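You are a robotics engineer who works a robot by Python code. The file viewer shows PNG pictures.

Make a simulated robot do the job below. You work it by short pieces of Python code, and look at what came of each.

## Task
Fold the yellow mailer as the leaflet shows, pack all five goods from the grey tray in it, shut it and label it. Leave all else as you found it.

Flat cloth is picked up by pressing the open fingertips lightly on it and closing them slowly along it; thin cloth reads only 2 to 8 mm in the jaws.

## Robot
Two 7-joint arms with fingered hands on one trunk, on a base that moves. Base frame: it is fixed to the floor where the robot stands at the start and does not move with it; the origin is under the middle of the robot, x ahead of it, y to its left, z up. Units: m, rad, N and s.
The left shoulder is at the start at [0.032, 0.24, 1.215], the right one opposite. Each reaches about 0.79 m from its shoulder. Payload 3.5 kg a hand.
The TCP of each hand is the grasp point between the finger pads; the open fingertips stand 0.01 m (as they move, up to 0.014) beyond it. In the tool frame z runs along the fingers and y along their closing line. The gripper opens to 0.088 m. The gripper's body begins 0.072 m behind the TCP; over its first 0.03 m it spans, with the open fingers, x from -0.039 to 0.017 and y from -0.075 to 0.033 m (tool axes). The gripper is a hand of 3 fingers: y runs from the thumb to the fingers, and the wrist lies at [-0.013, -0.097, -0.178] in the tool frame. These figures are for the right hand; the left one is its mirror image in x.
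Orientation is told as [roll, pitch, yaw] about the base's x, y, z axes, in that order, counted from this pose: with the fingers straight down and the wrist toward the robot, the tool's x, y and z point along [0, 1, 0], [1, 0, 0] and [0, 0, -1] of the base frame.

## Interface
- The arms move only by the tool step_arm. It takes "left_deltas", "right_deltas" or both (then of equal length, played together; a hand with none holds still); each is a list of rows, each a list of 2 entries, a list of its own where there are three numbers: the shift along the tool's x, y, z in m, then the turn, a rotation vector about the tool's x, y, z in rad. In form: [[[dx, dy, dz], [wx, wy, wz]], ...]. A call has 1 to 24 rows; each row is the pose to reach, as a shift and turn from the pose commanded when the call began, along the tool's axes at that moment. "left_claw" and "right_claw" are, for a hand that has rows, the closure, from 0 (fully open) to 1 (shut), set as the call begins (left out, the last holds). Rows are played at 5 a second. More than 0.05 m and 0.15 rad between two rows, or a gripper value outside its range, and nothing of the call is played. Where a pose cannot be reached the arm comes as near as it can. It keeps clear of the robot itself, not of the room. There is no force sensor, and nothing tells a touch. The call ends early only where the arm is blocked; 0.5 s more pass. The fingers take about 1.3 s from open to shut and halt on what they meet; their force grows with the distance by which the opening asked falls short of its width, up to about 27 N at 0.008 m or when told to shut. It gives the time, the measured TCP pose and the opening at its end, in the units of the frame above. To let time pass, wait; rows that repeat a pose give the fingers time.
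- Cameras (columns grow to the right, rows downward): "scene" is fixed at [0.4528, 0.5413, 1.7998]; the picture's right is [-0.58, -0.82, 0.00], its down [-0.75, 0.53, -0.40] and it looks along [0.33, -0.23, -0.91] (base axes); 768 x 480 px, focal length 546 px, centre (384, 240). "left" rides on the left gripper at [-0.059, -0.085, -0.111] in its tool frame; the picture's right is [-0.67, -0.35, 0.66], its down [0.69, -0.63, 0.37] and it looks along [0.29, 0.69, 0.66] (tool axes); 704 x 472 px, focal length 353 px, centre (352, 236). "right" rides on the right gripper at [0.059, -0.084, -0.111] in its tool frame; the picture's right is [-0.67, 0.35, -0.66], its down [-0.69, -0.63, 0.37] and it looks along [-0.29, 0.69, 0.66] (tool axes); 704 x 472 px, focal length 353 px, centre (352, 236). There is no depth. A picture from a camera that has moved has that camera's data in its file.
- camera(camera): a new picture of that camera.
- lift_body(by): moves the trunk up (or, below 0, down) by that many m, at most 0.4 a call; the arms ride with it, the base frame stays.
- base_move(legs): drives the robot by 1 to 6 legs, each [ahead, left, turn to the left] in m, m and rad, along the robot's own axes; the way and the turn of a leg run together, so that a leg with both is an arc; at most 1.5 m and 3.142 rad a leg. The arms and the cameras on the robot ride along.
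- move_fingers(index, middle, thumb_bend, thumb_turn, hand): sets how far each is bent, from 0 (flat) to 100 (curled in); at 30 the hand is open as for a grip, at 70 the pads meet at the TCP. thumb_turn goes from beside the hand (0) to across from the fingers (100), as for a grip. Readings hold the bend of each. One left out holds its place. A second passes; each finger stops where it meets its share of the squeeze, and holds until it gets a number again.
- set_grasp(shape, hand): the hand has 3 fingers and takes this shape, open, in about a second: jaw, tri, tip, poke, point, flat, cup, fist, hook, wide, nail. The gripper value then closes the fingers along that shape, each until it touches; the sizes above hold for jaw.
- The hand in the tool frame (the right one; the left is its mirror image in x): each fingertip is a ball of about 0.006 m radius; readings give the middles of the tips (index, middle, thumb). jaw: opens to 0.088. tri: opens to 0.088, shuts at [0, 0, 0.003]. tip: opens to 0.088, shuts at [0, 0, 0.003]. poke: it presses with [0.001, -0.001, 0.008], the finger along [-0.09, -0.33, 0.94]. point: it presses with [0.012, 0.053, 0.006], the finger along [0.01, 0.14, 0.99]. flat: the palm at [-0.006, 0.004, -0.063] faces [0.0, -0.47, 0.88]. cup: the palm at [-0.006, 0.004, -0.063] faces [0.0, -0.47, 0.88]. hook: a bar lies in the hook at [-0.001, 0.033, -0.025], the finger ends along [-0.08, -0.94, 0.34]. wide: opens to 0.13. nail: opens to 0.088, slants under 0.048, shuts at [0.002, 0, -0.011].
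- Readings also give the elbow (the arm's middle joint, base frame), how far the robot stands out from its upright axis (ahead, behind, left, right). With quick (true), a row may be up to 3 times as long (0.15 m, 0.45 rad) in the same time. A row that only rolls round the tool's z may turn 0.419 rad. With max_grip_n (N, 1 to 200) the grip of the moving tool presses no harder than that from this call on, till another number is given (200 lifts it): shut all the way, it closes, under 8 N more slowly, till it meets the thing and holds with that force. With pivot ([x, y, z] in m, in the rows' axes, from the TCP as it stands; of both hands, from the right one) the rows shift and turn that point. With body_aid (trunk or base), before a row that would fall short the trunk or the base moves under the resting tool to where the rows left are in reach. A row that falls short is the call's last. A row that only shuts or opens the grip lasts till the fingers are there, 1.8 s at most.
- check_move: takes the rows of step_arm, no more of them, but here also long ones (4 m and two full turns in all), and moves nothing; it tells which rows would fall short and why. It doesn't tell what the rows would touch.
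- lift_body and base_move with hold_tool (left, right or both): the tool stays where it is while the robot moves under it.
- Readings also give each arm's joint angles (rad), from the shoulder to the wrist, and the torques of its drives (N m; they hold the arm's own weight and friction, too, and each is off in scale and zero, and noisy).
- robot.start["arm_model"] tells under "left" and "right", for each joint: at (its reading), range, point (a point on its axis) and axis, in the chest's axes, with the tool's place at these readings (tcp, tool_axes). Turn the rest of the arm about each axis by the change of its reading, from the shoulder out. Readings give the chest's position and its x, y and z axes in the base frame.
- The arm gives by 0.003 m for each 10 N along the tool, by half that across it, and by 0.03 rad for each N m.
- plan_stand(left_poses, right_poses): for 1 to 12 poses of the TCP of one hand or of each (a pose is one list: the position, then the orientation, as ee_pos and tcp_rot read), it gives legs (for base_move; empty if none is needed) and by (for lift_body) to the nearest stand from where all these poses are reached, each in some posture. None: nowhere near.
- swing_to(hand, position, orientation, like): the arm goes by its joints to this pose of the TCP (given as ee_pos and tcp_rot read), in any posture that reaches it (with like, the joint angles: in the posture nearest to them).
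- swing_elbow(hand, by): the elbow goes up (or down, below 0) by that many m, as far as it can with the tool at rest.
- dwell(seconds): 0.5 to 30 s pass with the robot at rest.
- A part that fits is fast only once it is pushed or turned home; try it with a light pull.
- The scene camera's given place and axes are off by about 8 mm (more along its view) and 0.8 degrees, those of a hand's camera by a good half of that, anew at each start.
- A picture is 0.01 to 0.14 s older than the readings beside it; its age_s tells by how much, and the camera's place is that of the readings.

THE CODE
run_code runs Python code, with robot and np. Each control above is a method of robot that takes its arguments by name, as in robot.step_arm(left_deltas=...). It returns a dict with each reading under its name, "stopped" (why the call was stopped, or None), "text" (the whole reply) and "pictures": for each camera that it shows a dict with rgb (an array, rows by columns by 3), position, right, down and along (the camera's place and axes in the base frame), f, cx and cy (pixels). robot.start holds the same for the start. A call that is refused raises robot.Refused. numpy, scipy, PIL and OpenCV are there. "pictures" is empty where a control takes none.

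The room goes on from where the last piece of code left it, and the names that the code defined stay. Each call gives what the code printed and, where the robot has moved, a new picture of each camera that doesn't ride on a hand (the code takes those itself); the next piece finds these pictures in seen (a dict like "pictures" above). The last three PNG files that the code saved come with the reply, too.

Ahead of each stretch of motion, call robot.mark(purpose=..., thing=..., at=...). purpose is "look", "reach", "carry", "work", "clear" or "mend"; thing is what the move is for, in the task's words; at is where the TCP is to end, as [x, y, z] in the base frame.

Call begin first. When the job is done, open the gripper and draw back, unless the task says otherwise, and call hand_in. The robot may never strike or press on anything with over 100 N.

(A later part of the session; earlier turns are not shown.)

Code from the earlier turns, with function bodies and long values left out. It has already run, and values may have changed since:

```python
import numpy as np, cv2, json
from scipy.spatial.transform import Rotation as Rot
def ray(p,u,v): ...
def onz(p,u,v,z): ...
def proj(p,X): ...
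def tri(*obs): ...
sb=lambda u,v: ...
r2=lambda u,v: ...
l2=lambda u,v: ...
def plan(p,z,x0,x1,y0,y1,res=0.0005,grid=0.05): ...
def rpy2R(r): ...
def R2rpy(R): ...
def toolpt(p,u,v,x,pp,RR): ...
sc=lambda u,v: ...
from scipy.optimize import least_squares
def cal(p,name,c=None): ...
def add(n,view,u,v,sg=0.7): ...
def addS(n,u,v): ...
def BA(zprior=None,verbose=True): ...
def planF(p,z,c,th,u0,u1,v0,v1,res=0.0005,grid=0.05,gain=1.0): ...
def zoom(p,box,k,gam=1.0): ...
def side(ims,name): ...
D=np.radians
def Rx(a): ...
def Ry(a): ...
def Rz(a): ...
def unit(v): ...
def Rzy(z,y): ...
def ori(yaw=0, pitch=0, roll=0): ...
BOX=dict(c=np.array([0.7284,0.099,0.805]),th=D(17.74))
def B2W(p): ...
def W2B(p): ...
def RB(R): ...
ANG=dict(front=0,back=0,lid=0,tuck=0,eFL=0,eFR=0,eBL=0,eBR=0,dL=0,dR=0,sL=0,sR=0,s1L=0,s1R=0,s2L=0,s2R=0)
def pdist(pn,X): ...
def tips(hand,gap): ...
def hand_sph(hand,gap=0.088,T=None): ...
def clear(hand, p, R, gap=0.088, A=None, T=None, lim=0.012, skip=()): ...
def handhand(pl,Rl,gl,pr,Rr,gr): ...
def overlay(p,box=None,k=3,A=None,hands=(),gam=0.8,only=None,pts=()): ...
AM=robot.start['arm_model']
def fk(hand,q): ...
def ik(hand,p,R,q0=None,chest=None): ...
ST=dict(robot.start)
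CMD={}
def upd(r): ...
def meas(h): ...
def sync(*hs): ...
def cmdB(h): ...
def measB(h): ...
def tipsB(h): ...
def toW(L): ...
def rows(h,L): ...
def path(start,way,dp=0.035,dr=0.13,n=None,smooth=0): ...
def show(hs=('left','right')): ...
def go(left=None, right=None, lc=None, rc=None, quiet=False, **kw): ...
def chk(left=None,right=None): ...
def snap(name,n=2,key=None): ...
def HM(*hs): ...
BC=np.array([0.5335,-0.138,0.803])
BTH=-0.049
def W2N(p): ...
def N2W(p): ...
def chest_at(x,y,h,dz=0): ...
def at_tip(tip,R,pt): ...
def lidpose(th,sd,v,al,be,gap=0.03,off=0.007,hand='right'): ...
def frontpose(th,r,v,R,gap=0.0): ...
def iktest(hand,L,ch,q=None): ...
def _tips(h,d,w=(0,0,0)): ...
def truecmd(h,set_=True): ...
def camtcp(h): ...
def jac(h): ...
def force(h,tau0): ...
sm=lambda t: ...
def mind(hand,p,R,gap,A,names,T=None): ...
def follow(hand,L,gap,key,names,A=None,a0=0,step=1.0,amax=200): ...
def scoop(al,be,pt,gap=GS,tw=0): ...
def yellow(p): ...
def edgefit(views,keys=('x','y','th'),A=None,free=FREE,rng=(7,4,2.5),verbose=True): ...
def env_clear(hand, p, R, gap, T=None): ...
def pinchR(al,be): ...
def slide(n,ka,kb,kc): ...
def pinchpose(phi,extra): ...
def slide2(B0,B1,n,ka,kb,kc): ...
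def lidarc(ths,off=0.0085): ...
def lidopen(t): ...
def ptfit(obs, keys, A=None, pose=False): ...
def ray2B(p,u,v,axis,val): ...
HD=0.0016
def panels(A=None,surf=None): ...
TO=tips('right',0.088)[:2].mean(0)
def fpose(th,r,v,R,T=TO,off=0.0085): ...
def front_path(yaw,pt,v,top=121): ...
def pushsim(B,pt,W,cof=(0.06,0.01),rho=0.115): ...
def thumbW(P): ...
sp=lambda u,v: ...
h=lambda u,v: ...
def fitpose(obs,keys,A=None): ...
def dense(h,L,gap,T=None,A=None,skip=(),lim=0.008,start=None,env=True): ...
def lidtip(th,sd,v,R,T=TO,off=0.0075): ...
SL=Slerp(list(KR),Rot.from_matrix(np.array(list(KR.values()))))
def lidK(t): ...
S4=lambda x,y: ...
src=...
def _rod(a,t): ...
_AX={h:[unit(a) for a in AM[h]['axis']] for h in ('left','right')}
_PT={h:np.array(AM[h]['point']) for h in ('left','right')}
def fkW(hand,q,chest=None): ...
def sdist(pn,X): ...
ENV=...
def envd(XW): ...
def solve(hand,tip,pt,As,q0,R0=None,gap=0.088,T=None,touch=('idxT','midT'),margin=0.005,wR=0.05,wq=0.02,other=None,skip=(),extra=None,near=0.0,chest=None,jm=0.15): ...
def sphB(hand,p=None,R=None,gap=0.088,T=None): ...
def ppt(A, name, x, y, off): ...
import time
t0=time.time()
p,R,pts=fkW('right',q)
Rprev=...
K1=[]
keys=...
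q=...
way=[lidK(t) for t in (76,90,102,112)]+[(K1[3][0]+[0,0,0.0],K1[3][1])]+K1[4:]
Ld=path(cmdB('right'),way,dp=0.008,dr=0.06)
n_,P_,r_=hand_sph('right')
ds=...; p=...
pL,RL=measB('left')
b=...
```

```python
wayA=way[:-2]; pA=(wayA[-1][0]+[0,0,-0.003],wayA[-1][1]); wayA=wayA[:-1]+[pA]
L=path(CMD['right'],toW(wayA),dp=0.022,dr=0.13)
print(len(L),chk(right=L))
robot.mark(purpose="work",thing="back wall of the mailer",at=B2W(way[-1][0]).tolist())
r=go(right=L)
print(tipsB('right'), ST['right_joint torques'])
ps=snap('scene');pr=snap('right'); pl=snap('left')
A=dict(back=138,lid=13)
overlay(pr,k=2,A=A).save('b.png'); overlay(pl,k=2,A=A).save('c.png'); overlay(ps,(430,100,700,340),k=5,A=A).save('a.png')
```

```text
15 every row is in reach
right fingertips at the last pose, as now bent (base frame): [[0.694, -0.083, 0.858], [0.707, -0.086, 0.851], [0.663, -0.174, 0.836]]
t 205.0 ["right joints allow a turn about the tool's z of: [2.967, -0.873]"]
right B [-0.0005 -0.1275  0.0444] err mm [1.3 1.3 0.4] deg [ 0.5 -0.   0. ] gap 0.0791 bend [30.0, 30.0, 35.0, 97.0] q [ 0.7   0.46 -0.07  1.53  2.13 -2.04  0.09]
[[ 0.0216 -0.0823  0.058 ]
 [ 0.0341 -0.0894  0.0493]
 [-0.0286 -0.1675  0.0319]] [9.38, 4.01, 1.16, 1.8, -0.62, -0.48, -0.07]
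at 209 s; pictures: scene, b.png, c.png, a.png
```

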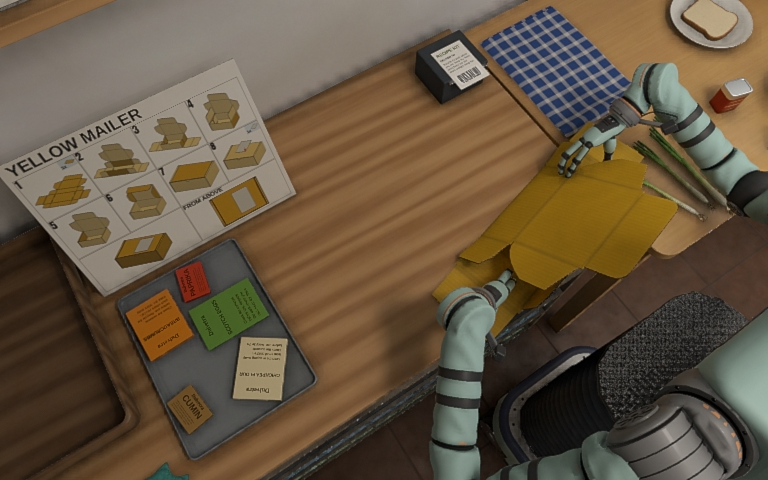

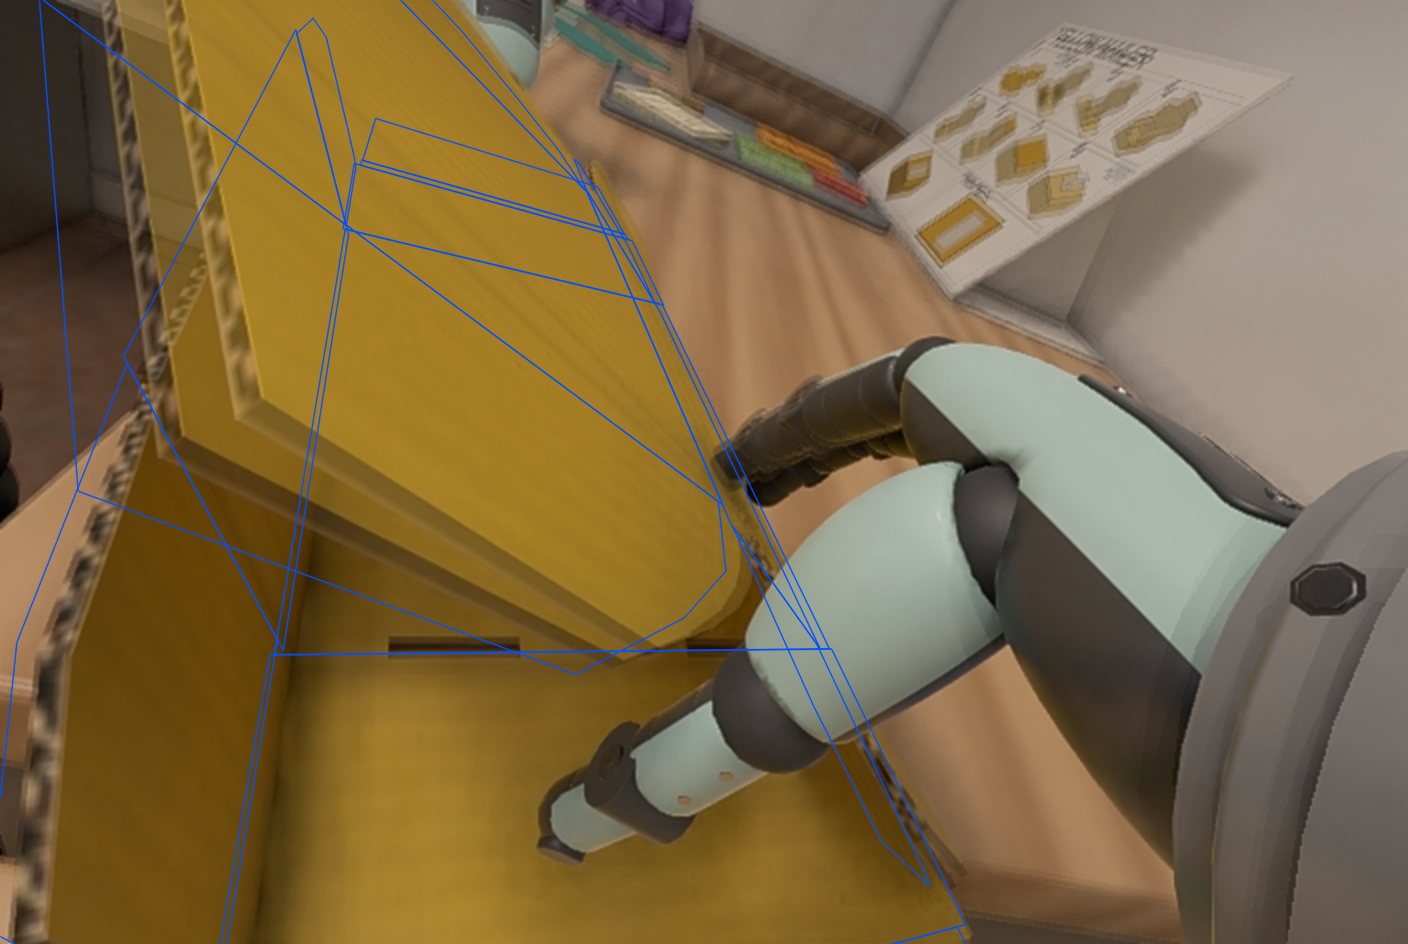

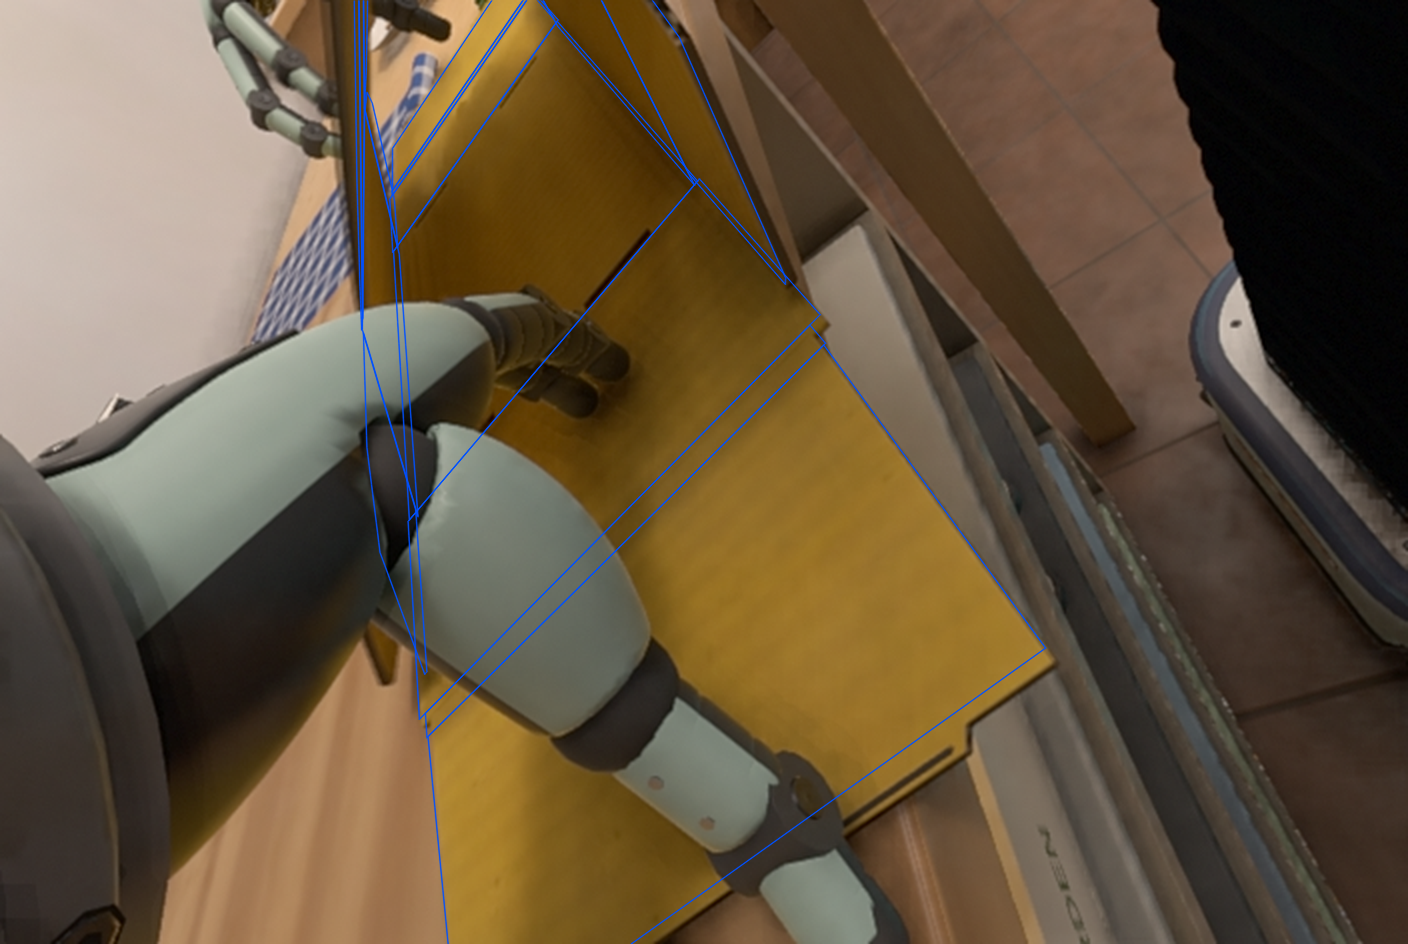

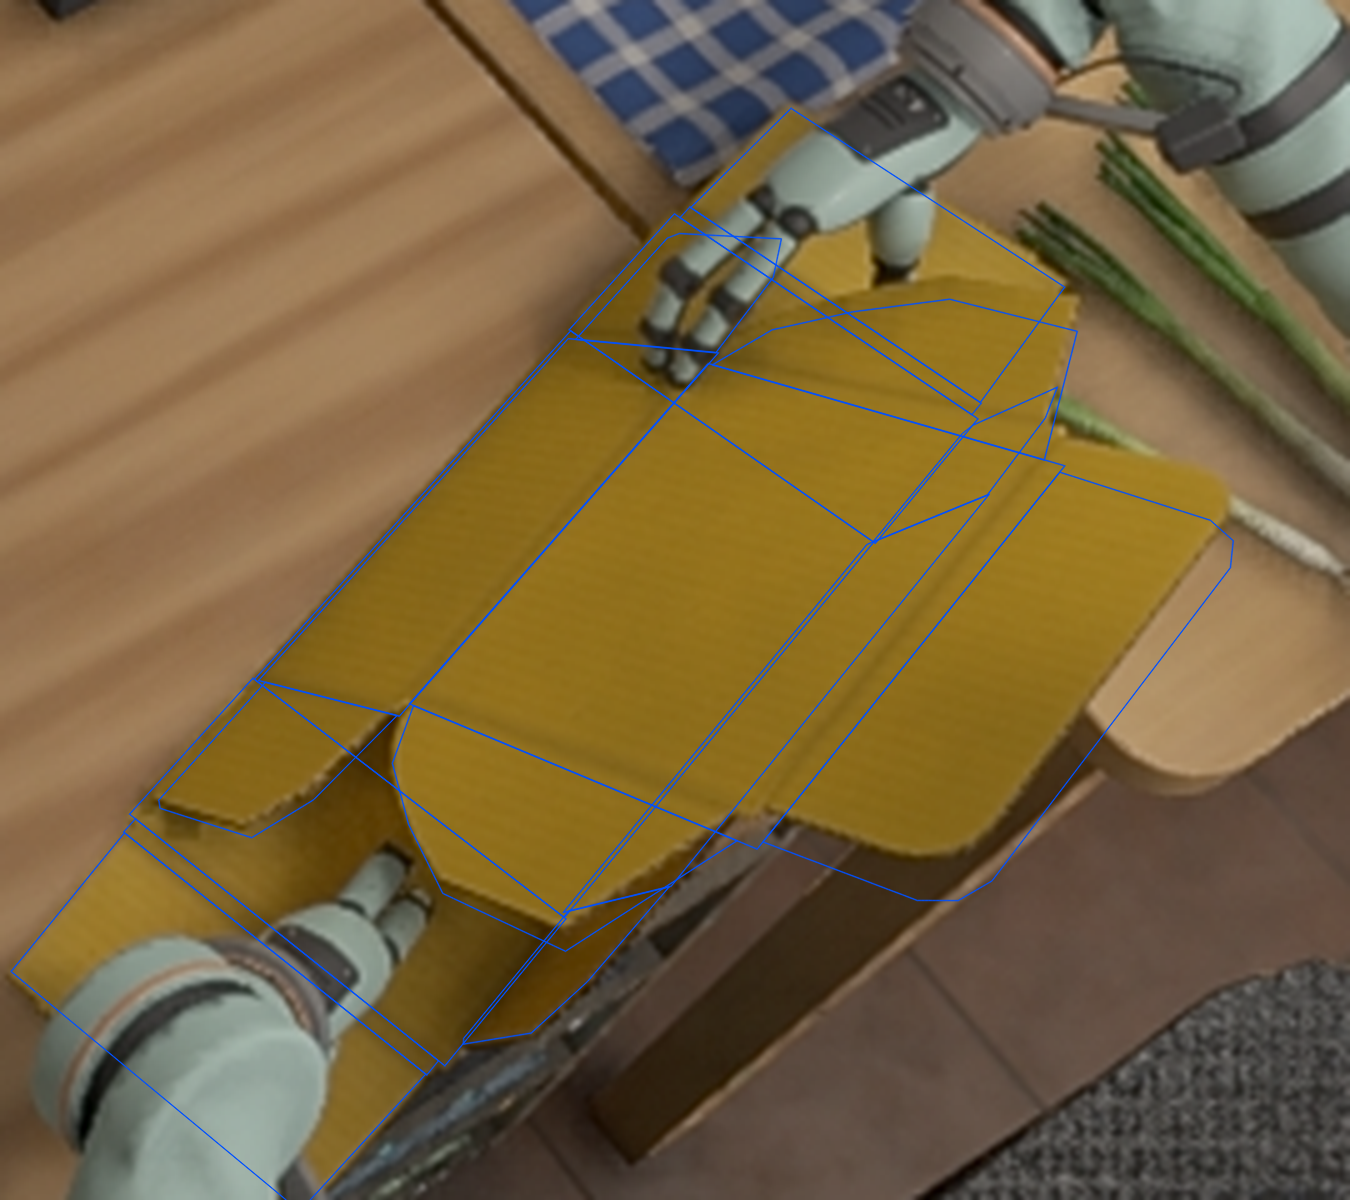

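```python
ps=snap('scene');pr=snap('right'); pl=snap('left')
r=upd(robot.camera(camera='right'))
show(); print(tipsB('right'), ST['right_joint torques'], ST['chest position'])
A=dict(back=133,lid=12)
overlay(pr,k=2,A=A).save('b.png'); overlay(pl,k=2,A=A).save('c.png'); overlay(ps,(430,100,700,340),k=5,A=A).save('a.png')
```

```text
left B [-0.0254  0.2207 -0.006 ] err mm [ 0.7 -0.6  7.4] deg [-2.1 -0.8 -0.1] gap 0.13 bend [13.0, 15.0, 0.0, 100.0] q [ 0.28  0.85 -0.25  2.18  1.71 -1.58 -0.1 ]
right B [-0.0005 -0.1275  0.0444] err mm [1.3 1.3 0.4] deg [ 0.5 -0.   0. ] gap 0.0791 bend [30.0, 30.0, 35.0, 97.0] q [ 0.7   0.46 -0.07  1.53  2.13 -2.04  0.09]
[[ 0.0216 -0.0823  0.058 ]
 [ 0.0341 -0.0894  0.0493]
 [-0.0286 -0.1675  0.0319]] [9.38, 4.01, 1.16, 1.8, -0.62, -0.48, -0.07] [0.2266, 0.0206, 1.1152]
at 215 s; pictures: b.png, c.png, a.png
```

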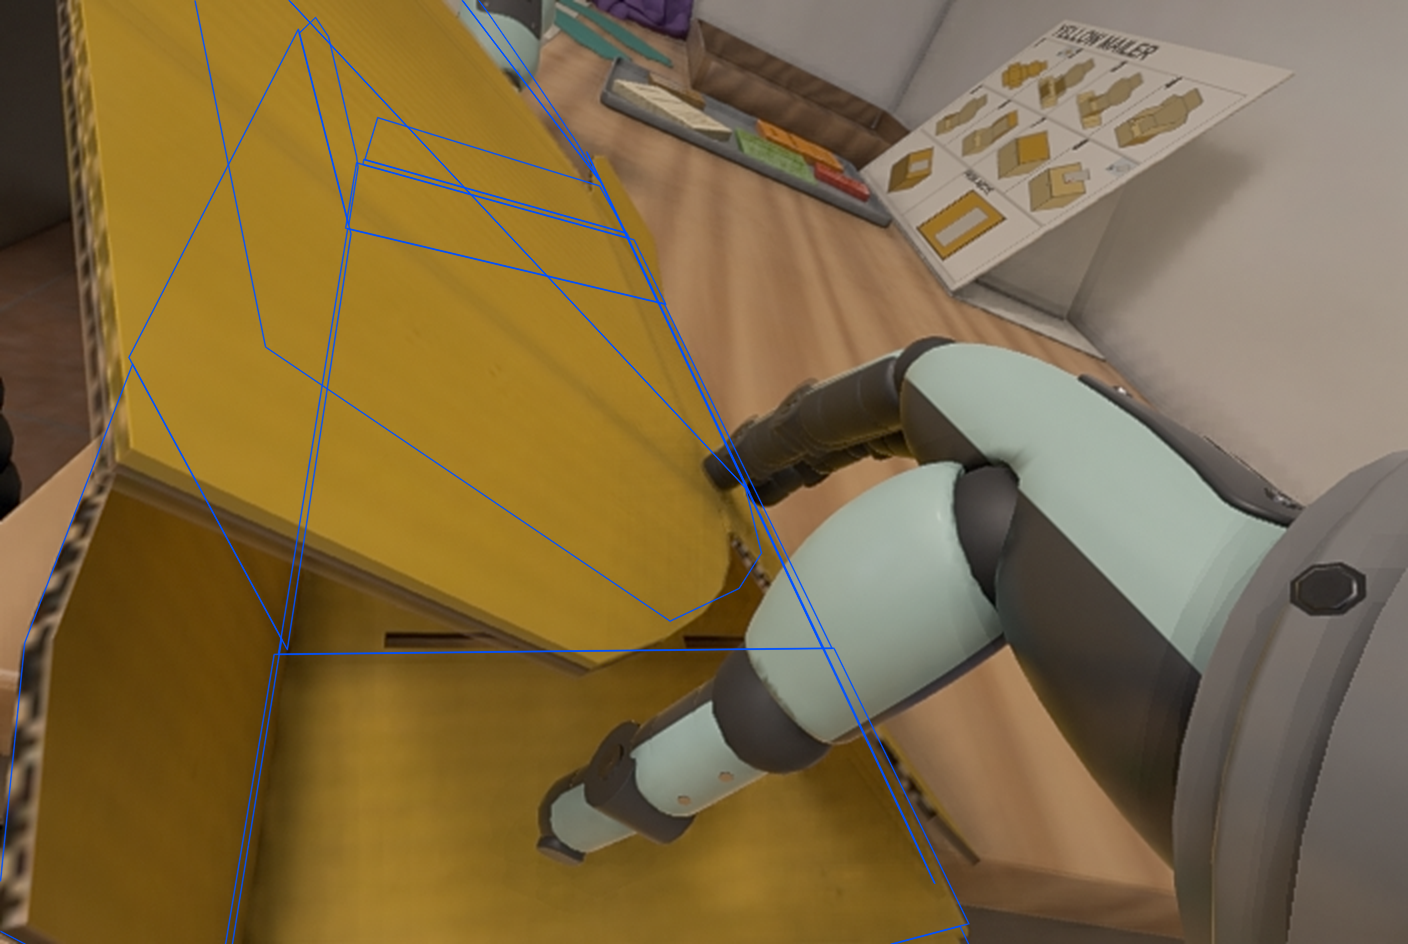

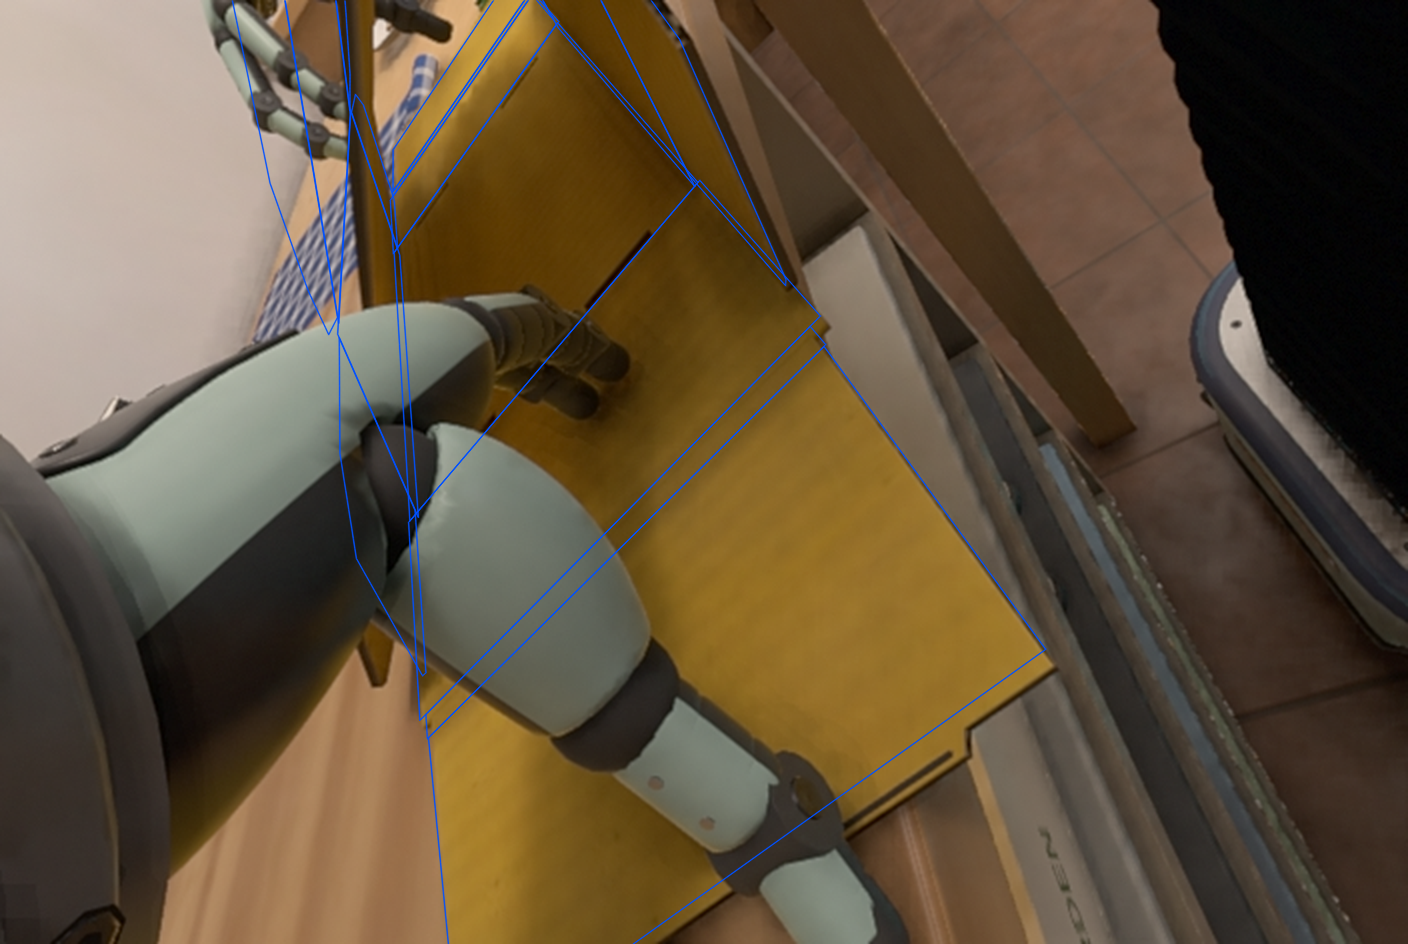

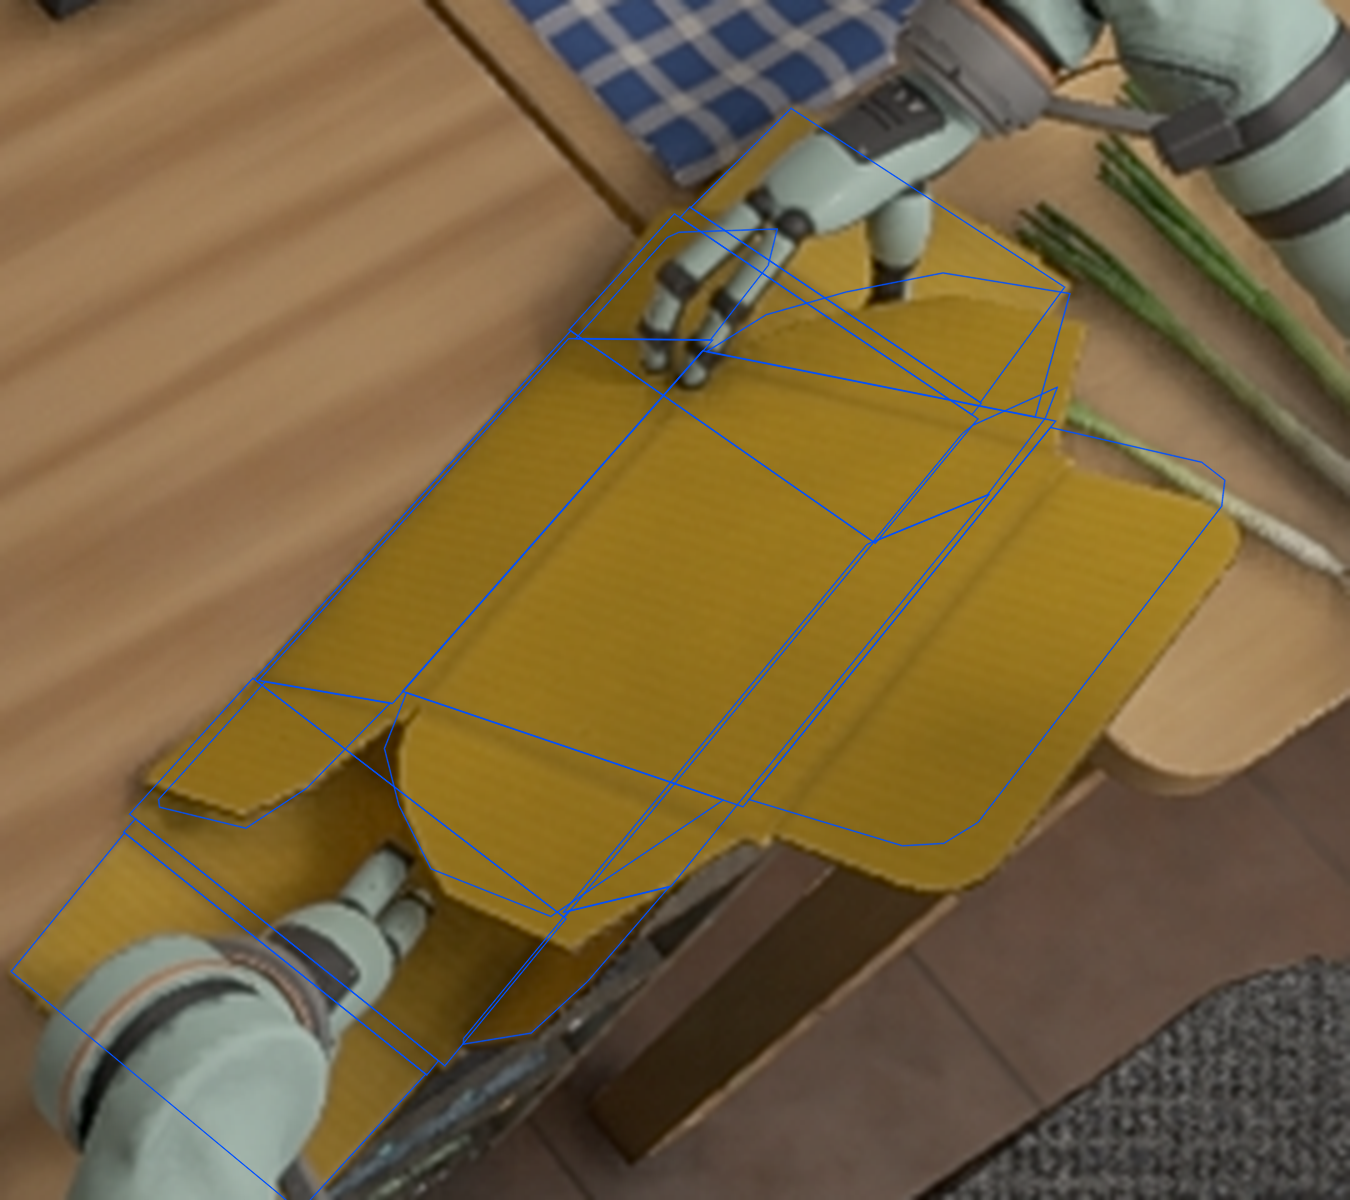

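```python
ANG.update(back=77,lid=12,dR=1.8,eBR=-5,eBL=-5)
def Rdir(az,el,yhint):  # z by azimuth (deg from +u toward +v) and elevation below the horizon
    return Rzy([np.cos(D(az))*np.cos(D(el)),np.sin(D(az))*np.cos(D(el)),-np.sin(D(el))],yhint)
q=np.array([0.74,0.5,-0.04,1.5,2.1,-1.5,0.8]); E1=[]
for e,x,y,bk,az,el in [(-14,0.055,0.040,77,95,25),(10,0.055,0.040,82,98,27),(40,0.055,0.037,84,100,30),(70,0.055,0.033,81,100,33),(100,0.055,0.030,76,95,36),(125,0.055,0.030,72,88,38),(143,0.055,0.030,68,82,40)]:
    A=dict(eBR=e,back=bk); pt=ppt(A,'eBR',x,y,0.006); R0=Rdir(az,el,[1,0,0])
    p,R,q,info=solve('right',TO,pt,[A],q,R0,wR=0.2,near=-0.005,margin=0.006); E1.append((p,R))
    print(e,np.round(pt,3),'z',np.round(R[:,2],2),'y',np.round(R[:,1],2),np.round(q,2),info, clear('right',p,R,A=A,lim=0.01), 'dev',round(np.degrees(Rot.from_matrix(R@R0.T).magnitude())))
```

```text
-14 [ 0.105 -0.16   0.033] z [-0.02  0.92 -0.4 ] y [0.99 0.07 0.1 ] [ 0.56  0.41  0.07  1.34  2.02 -1.46  0.37] {'e': np.float64(0.1), 'c': ('idx', np.float64(-5.3)), 'env': 24, 'reach': 0.497} {'eBR': ('idx', -5)} dev 8
10 [ 0.079 -0.164  0.038] z [-0.21  0.88 -0.42] y [ 0.98  0.18 -0.12] [ 0.62  0.57 -0.05  1.36  2.13 -1.62  0.64] {'e': np.float64(0.0), 'c': ('idx', np.float64(-2.6)), 'env': 31, 'reach': 0.493} {'eBR': ('idx', 0)} dev 6
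40 [ 0.05  -0.155  0.038] z [-0.16  0.85 -0.5 ] y [ 0.99  0.14 -0.08] [ 0.48  0.57 -0.02  1.6   2.01 -1.54  0.68] {'e': np.float64(0.0), 'c': ('idx', np.float64(-0.6)), 'env': 32, 'reach': 0.45} {'eBR': ('idxT', 0)} dev 0
70 [ 0.033 -0.134  0.039] z [-0.15  0.83 -0.54] y [ 0.99  0.13 -0.08] [ 0.42  0.56 -0.05  1.75  1.9  -1.51  0.75] {'e': np.float64(0.0), 'c': ('idx', np.float64(0.3)), 'env': 32, 'reach': 0.42} {'eBR': ('idxT', -2)} dev 0
100 [ 0.03  -0.106  0.041] z [-0.08  0.81 -0.59] y [ 1.    0.06 -0.04] [ 0.37  0.5  -0.07  1.9   1.7  -1.44  0.83] {'e': np.float64(0.0), 'c': ('idx', np.float64(1.5)), 'env': 35, 'reach': 0.389} {'eBR': ('idxT', -2)} dev 0
125 [ 0.039 -0.082  0.042] z [ 0.02  0.79 -0.61] y [ 1.   -0.02  0.02] [ 0.34  0.4  -0.1   1.98  1.48 -1.38  0.88] {'e': np.float64(0.0), 'c': ('idx', np.float64(3.3)), 'env': 36, 'reach': 0.371} {'eBR': ('idxT', 0)} dev 0
143 [ 0.052 -0.069  0.041] z [ 0.1   0.76 -0.64] y [ 0.99 -0.08  0.07] [ 0.33  0.32 -0.13  2.    1.29 -1.33  0.89] {'e': np.float64(0.0), 'c': ('flange', np.float64(13.6)), 'env': 32, 'reach': 0.365} {'eBR': ('idxT', 1)} dev 0
at 215 s; pictures: none, as the robot has not moved
```

```python
Rr=lidK(84)[1]
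ret=[K1[5],K1[4],K1[3],lidK(104),lidK(92),at_tip(TO,Rr,[0.106,-0.134,0.155])]
down=[at_tip(TO,Rdir(95,20,[1,0,0]),[0.122,-0.152,0.115]),at_tip(TO,Rdir(96,25,[1,0,0]),[0.118,-0.160,0.048])]
print(dense('right',toW(down),0.088,start=toW(ret)[-1],lim=0.012))
print(clear('right',*ret[-1]))
def sweep(hand,Ld,key,names,A,a0,gap=0.088,T=None,Af=None,lim=0.006,step=1.):
    n_,P_,r_=hand_sph(hand,gap,T); a=a0
    for p,R in Ld:
        X=p+P_@R.T; hit=None
        while a<185:
            AA=dict(A,**{key:a}); AA.update(Af(a) if Af else {}); PN=panels(AA); ds={k:sdist(PN[k],X)-r_ for k in names}; k=min(ds,key=lambda k:ds[k].min())
            if ds[k].min()>=0: break
            i=ds[k].argmin(); q_=X[i]-PN[k]['o']; hit=(k,n_[i],round(q_@PN[k]['d']*1000),round(q_@PN[k]['e']*1000)); a+=step
        print(np.round(p,3),a,hit,clear(hand,p,R,gap,AA,T,lim,names),{k:v for k,v in env_clear(hand,B2W(p),RB(R),gap,T).items() if v[1]<8})
sweep('right',path(down[-1],E1[1:],dp=0.007,dr=0.06),'eBR',['eBR'],{},-5,Af=lambda a:dict(back=np.interp(a,[-5,10,40,70,100,125,143],[77,82,84,81,76,72,68])))
L1=path(CMD['right'],toW(ret+down),dp=0.03,dr=0.13); print(len(L1),chk(right=L1))
```

```text
[(0, {'dR': ('idx', 1)})]
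{'dR': ('idx', -1)}
[ 0.062 -0.168  0.052] -5 None {} {}
[ 0.055 -0.169  0.051] -3.0 ('eBR', 'idx', 70, 67) {} {}
[ 0.048 -0.17   0.05 ] 2.0 ('eBR', 'idx', 70, 64) {} {}
[ 0.042 -0.172  0.049] 6.0 ('eBR', 'idx', 70, 61) {} {}
[ 0.035 -0.173  0.048] 10.0 ('eBR', 'idx', 71, 58) {} {}
[ 0.028 -0.173  0.047] 15.0 ('eBR', 'idx', 58, 50) {} {}
[ 0.022 -0.171  0.047] 22.0 ('eBR', 'idxT', 50, 45) {} {}
[ 0.015 -0.168  0.047] 29.0 ('eBR', 'idxT', 50, 45) {} {}
[ 0.009 -0.166  0.046] 36.0 ('eBR', 'idxT', 51, 44) {} {}
[ 0.002 -0.164  0.046] 43.0 ('eBR', 'idxT', 52, 43) {} {}
[-0.002 -0.159  0.046] 50.0 ('eBR', 'idxT', 52, 42) {} {}
[-0.007 -0.153  0.046] 58.0 ('eBR', 'idxT', 51, 41) {} {}
[-0.011 -0.148  0.046] 66.0 ('eBR', 'idxT', 52, 40) {} {}
[-0.015 -0.142  0.046] 73.0 ('eBR', 'idxT', 54, 39) {} {}
[-0.017 -0.136  0.046] 80.0 ('eBR', 'idxT', 54, 38) {} {}
[-0.018 -0.129  0.046] 87.0 ('eBR', 'idxT', 54, 37) {} {}
[-0.019 -0.122  0.046] 94.0 ('eBR', 'idxT', 54, 36) {} {}
[-0.019 -0.115  0.047] 100.0 ('eBR', 'idxT', 56, 36) {} {}
[-0.019 -0.108  0.046] 106.0 ('eBR', 'idxT', 57, 35) {} {}
[-0.017 -0.102  0.046] 112.0 ('eBR', 'idxT', 57, 35) {} {}
[-0.015 -0.095  0.046] 118.0 ('eBR', 'idxT', 57, 35) {} {}
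[-0.013 -0.088  0.045] 123.0 ('eBR', 'idxT', 58, 35) {} {}
[-0.011 -0.082  0.045] 129.0 ('eBR', 'idxT', 59, 35) {} {}
[-0.007 -0.076  0.043] 134.0 ('eBR', 'idxT', 59, 35) {} {}
[-0.002 -0.071  0.042] 139.0 ('eBR', 'idxT', 59, 35) {} {}
[ 0.002 -0.066  0.041] 145.0 ('eBR', 'idxT', 60, 35) {} {}
15 every row is in reach
right fingertips at the last pose, as now bent (base frame): [[0.796, -0.133, 0.858], [0.806, -0.137, 0.845], [0.71, -0.165, 0.858]]
at 218 s; pictures: scene
```

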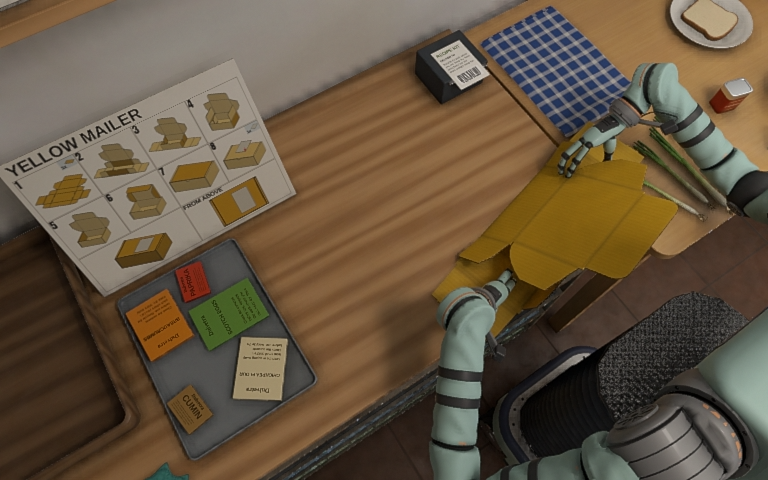

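```python
robot.mark(purpose="reach",thing="right back ear of the mailer",at=L1[-1][0].tolist())
r=go(right=L1)
print(tipsB('right'))
ps=snap('scene');pr=snap('right'); pl=snap('left')
overlay(pr,k=2).save('b.png'); overlay(pl,k=2).save('c.png'); overlay(ps,(400,40,700,340),k=4).save('a.png')
```

```text
t 222.5 ["right joints allow a turn about the tool's z of: [2.094, -1.047]"]
right B [ 0.0695 -0.1643  0.055 ] err mm [0.6 1.9 1.7] deg [ 0.2 -0.1  0.1] gap 0.0811 bend [31.0, 30.0, 35.0, 97.0] q [ 0.66  0.5  -0.02  1.34  2.01 -1.49  0.59]
[[ 0.1163 -0.1552  0.0569]
 [ 0.1191 -0.1605  0.0441]
 [ 0.0191 -0.1672  0.0561]]
at 227 s; pictures: scene, b.png, c.png, a.png
```

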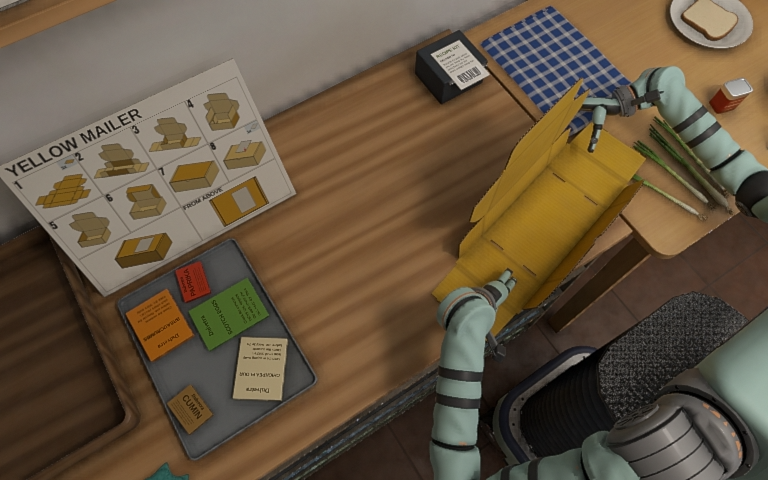

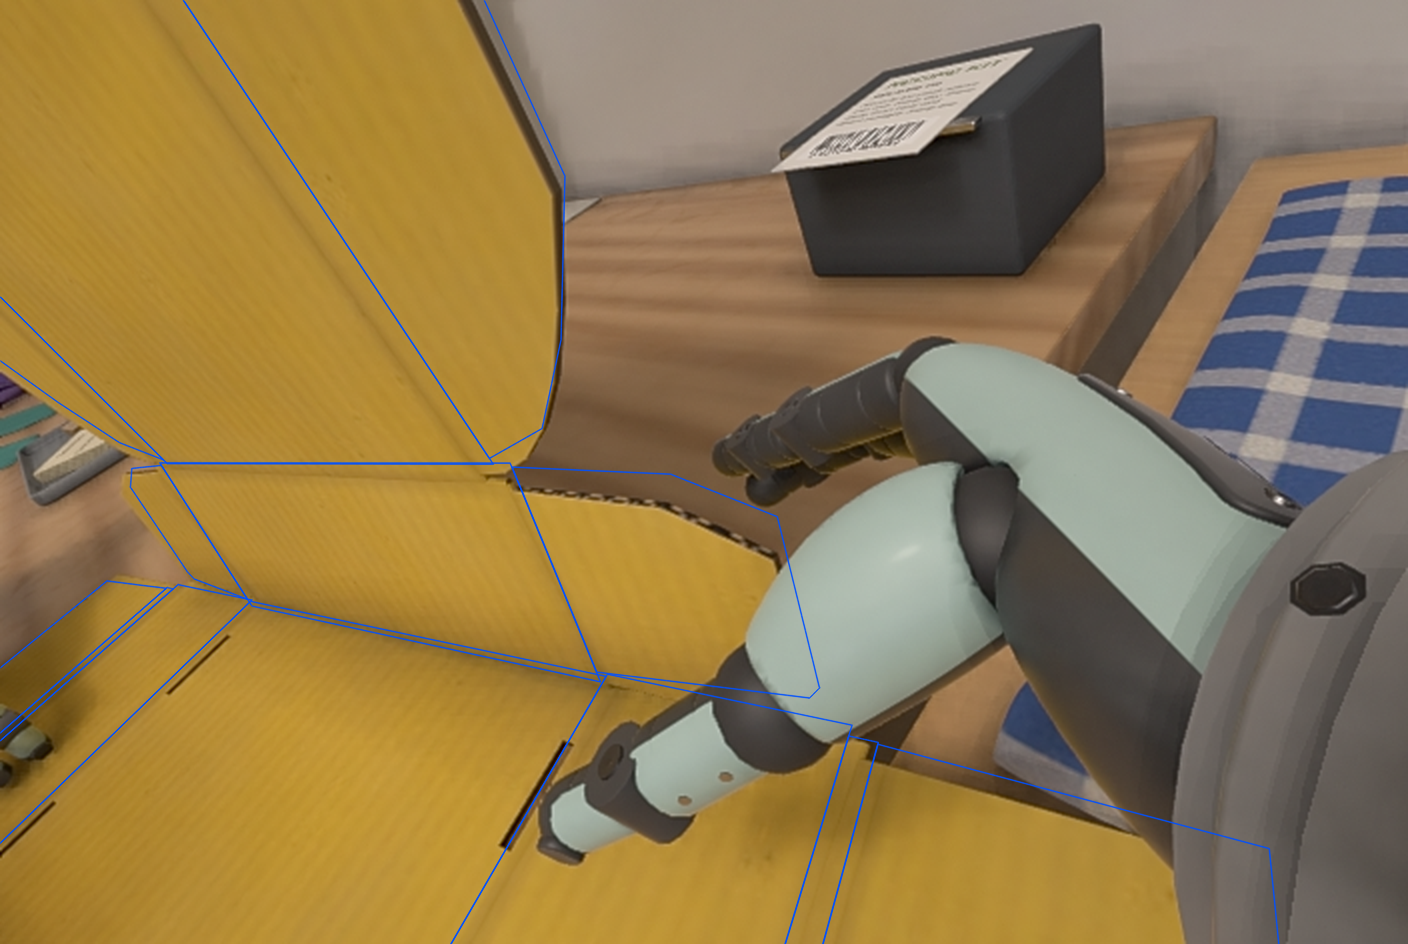

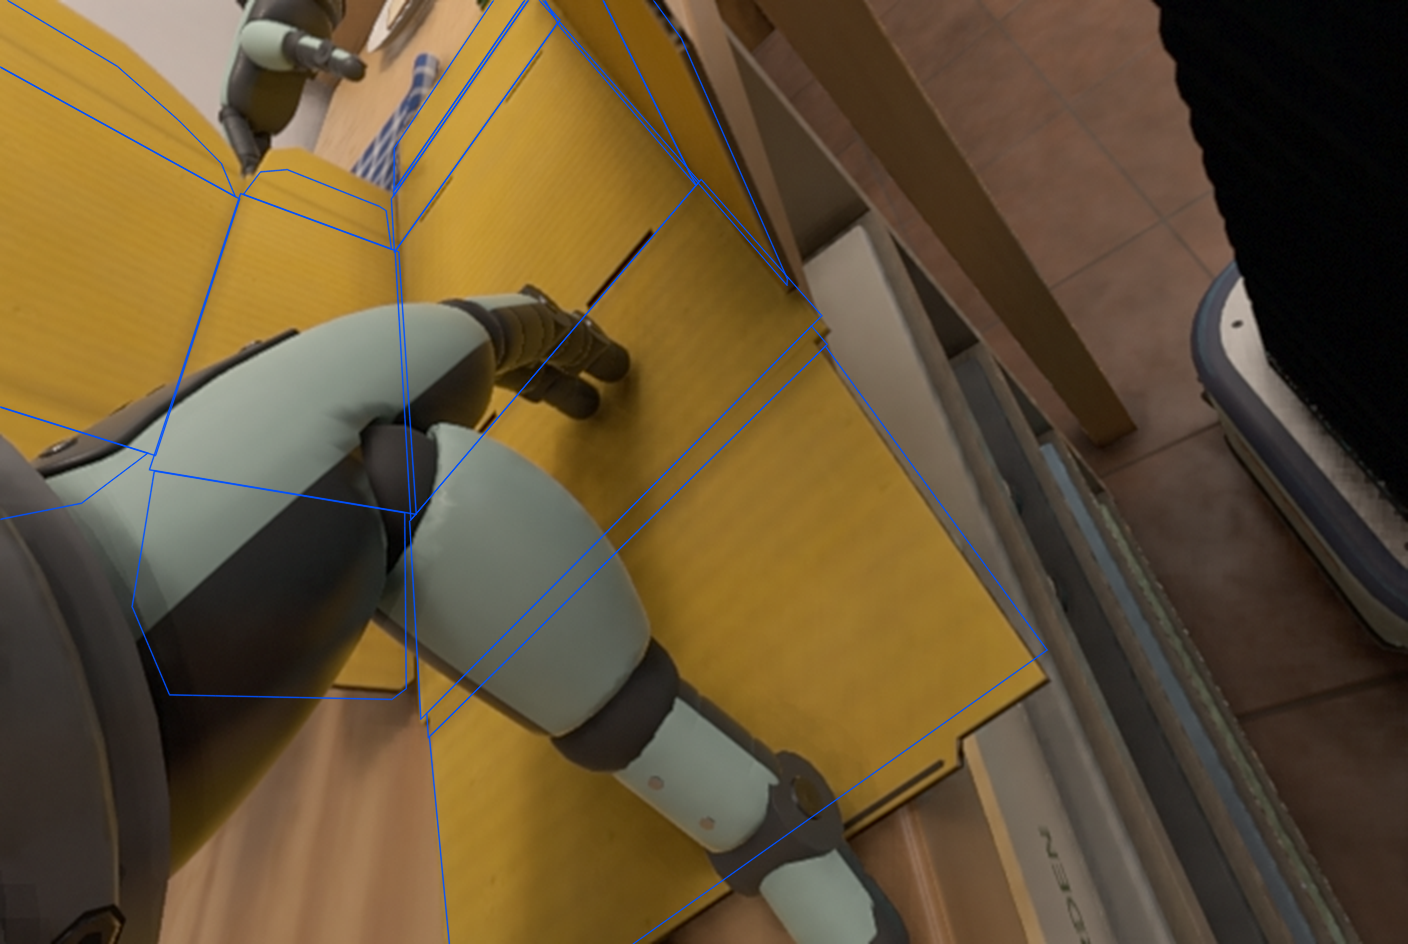

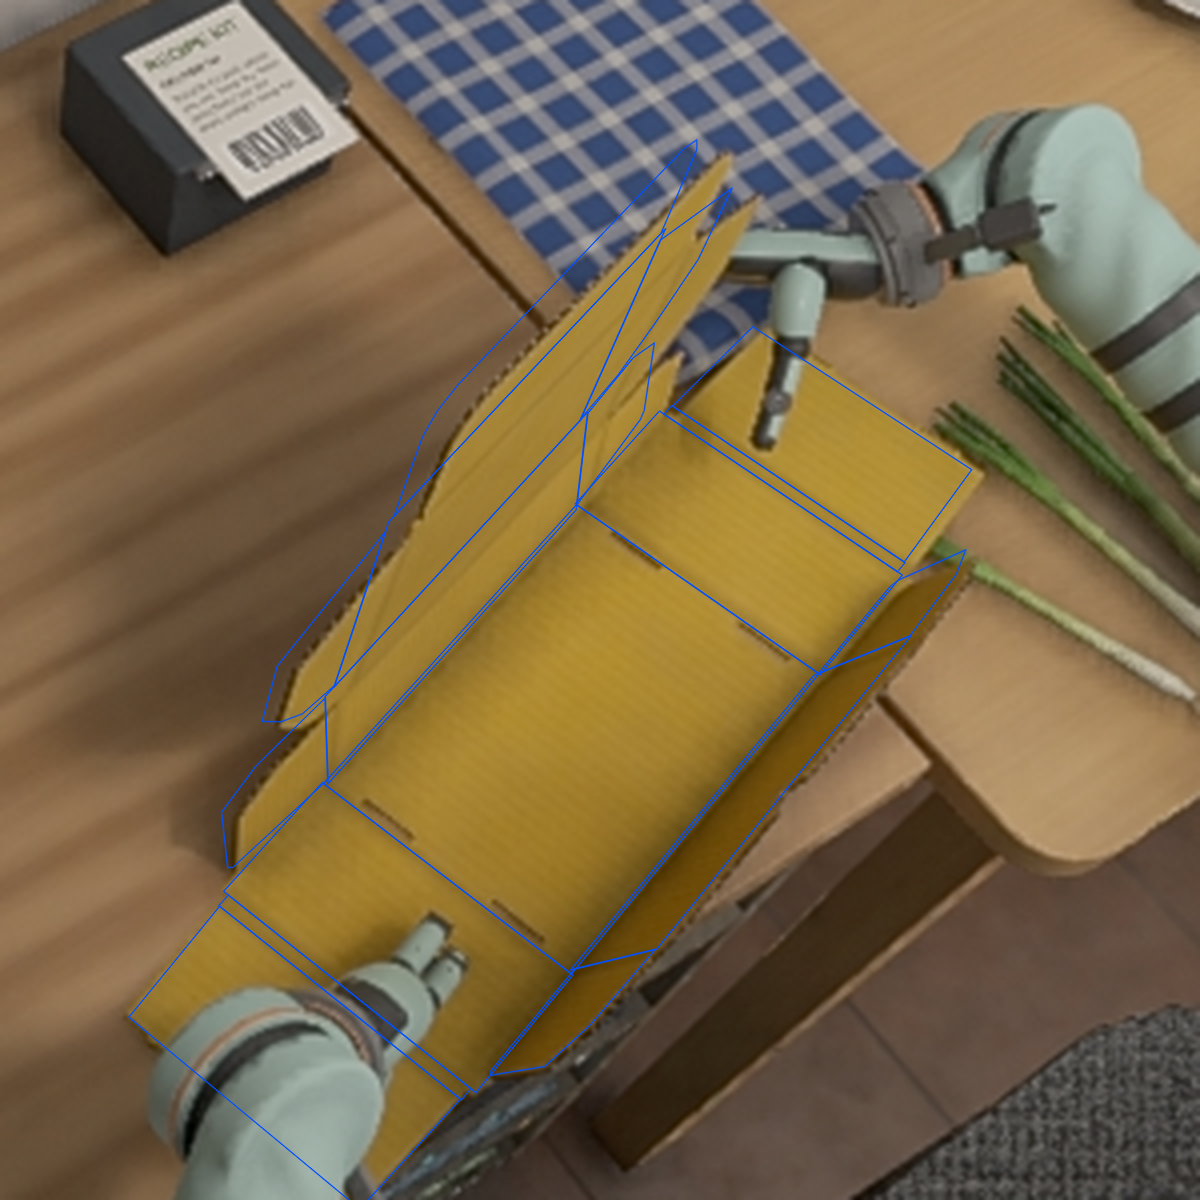

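```python
H2=lambda x,y:(x/2,y/2)
SV=0.1058
obs=[(pr,'base',(.054,-SV),H2(567,743)),(pr,'base',(.026,-SV),H2(505,848)),(pr,'base',(.054,SV),H2(228,637)),(pr,'base',(.026,SV),H2(168,693)),(pr,'base',(-.026,SV),H2(55,803)),
(pl,'base',(-.054,SV),H2(651,232)),(pl,'base',(-.026,SV),H2(590,305)),(pl,'base',(-.054,-SV),H2(541,52)),(pl,'base',(-.026,-SV),H2(506,100)),(pl,'base',(.026,-SV),H2(451,178)),(pl,'base',(.054,-SV),H2(420,221)),
(ps,'base',(.054,-SV),S4(612,534)),(ps,'base',(.026,-SV),S4(660,567)),(ps,'base',(-.026,-SV),S4(739,624)),(ps,'base',(-.054,-SV),S4(789,659)),(ps,'base',(.054,SV),S4(363,800)),(ps,'base',(-.054,SV),S4(544,941)),
(pr,'eBR',(.0725,.060),H2(777,560)),(pr,'eBR',(.048,.072),H2(661,508)),(pr,'dR',(.068,.065),H2(553,190)),(ps,'eBL',(.0725,.060),S4(238,835)),(ps,'dL',(.068,.117),S4(292,677)),(ps,'dR',(.068,.117),S4(760,197)),(ps,'eFR',(.0725,.060),S4(972,558))]
fitpose(obs,['back','lid','eBR','eBL','front'])
overlay(pr,k=2).save('b.png'); overlay(pl,k=2).save('c.png'); overlay(ps,(400,40,700,340),k=4).save('a.png')
```

```text
{'back': 78.8, 'lid': 12.8, 'eBR': 0.8, 'eBL': 2.7, 'front': 72.3, 'du': -0.8, 'dv': -2.1, 'dth': -1.4} res [-2.4  2.5 -1.3 -0.2 -2.6  0.7  0.1 -1.1 -4.1  2.1 -3.4  1.8 -2.4 -0.3 -2.   1.6 -0.6 -0.1 -1.5 -0.   0.1 -2.4  1.  -0.1 -0.8 -0.7  0.1  0.2 -1.9
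 -0.7  0.8 -0.9 -2.2 -1.9 -1.5 -0.2  0.  -0.8 -0.7  0.8  0.7 -6.7 -0.1 -3.5  0.1  0.   0.8 -0.8]
bench frame [0.114  0.1373 0.0018] 13.816869110100534
at 227 s; pictures: b.png, c.png, a.png
```

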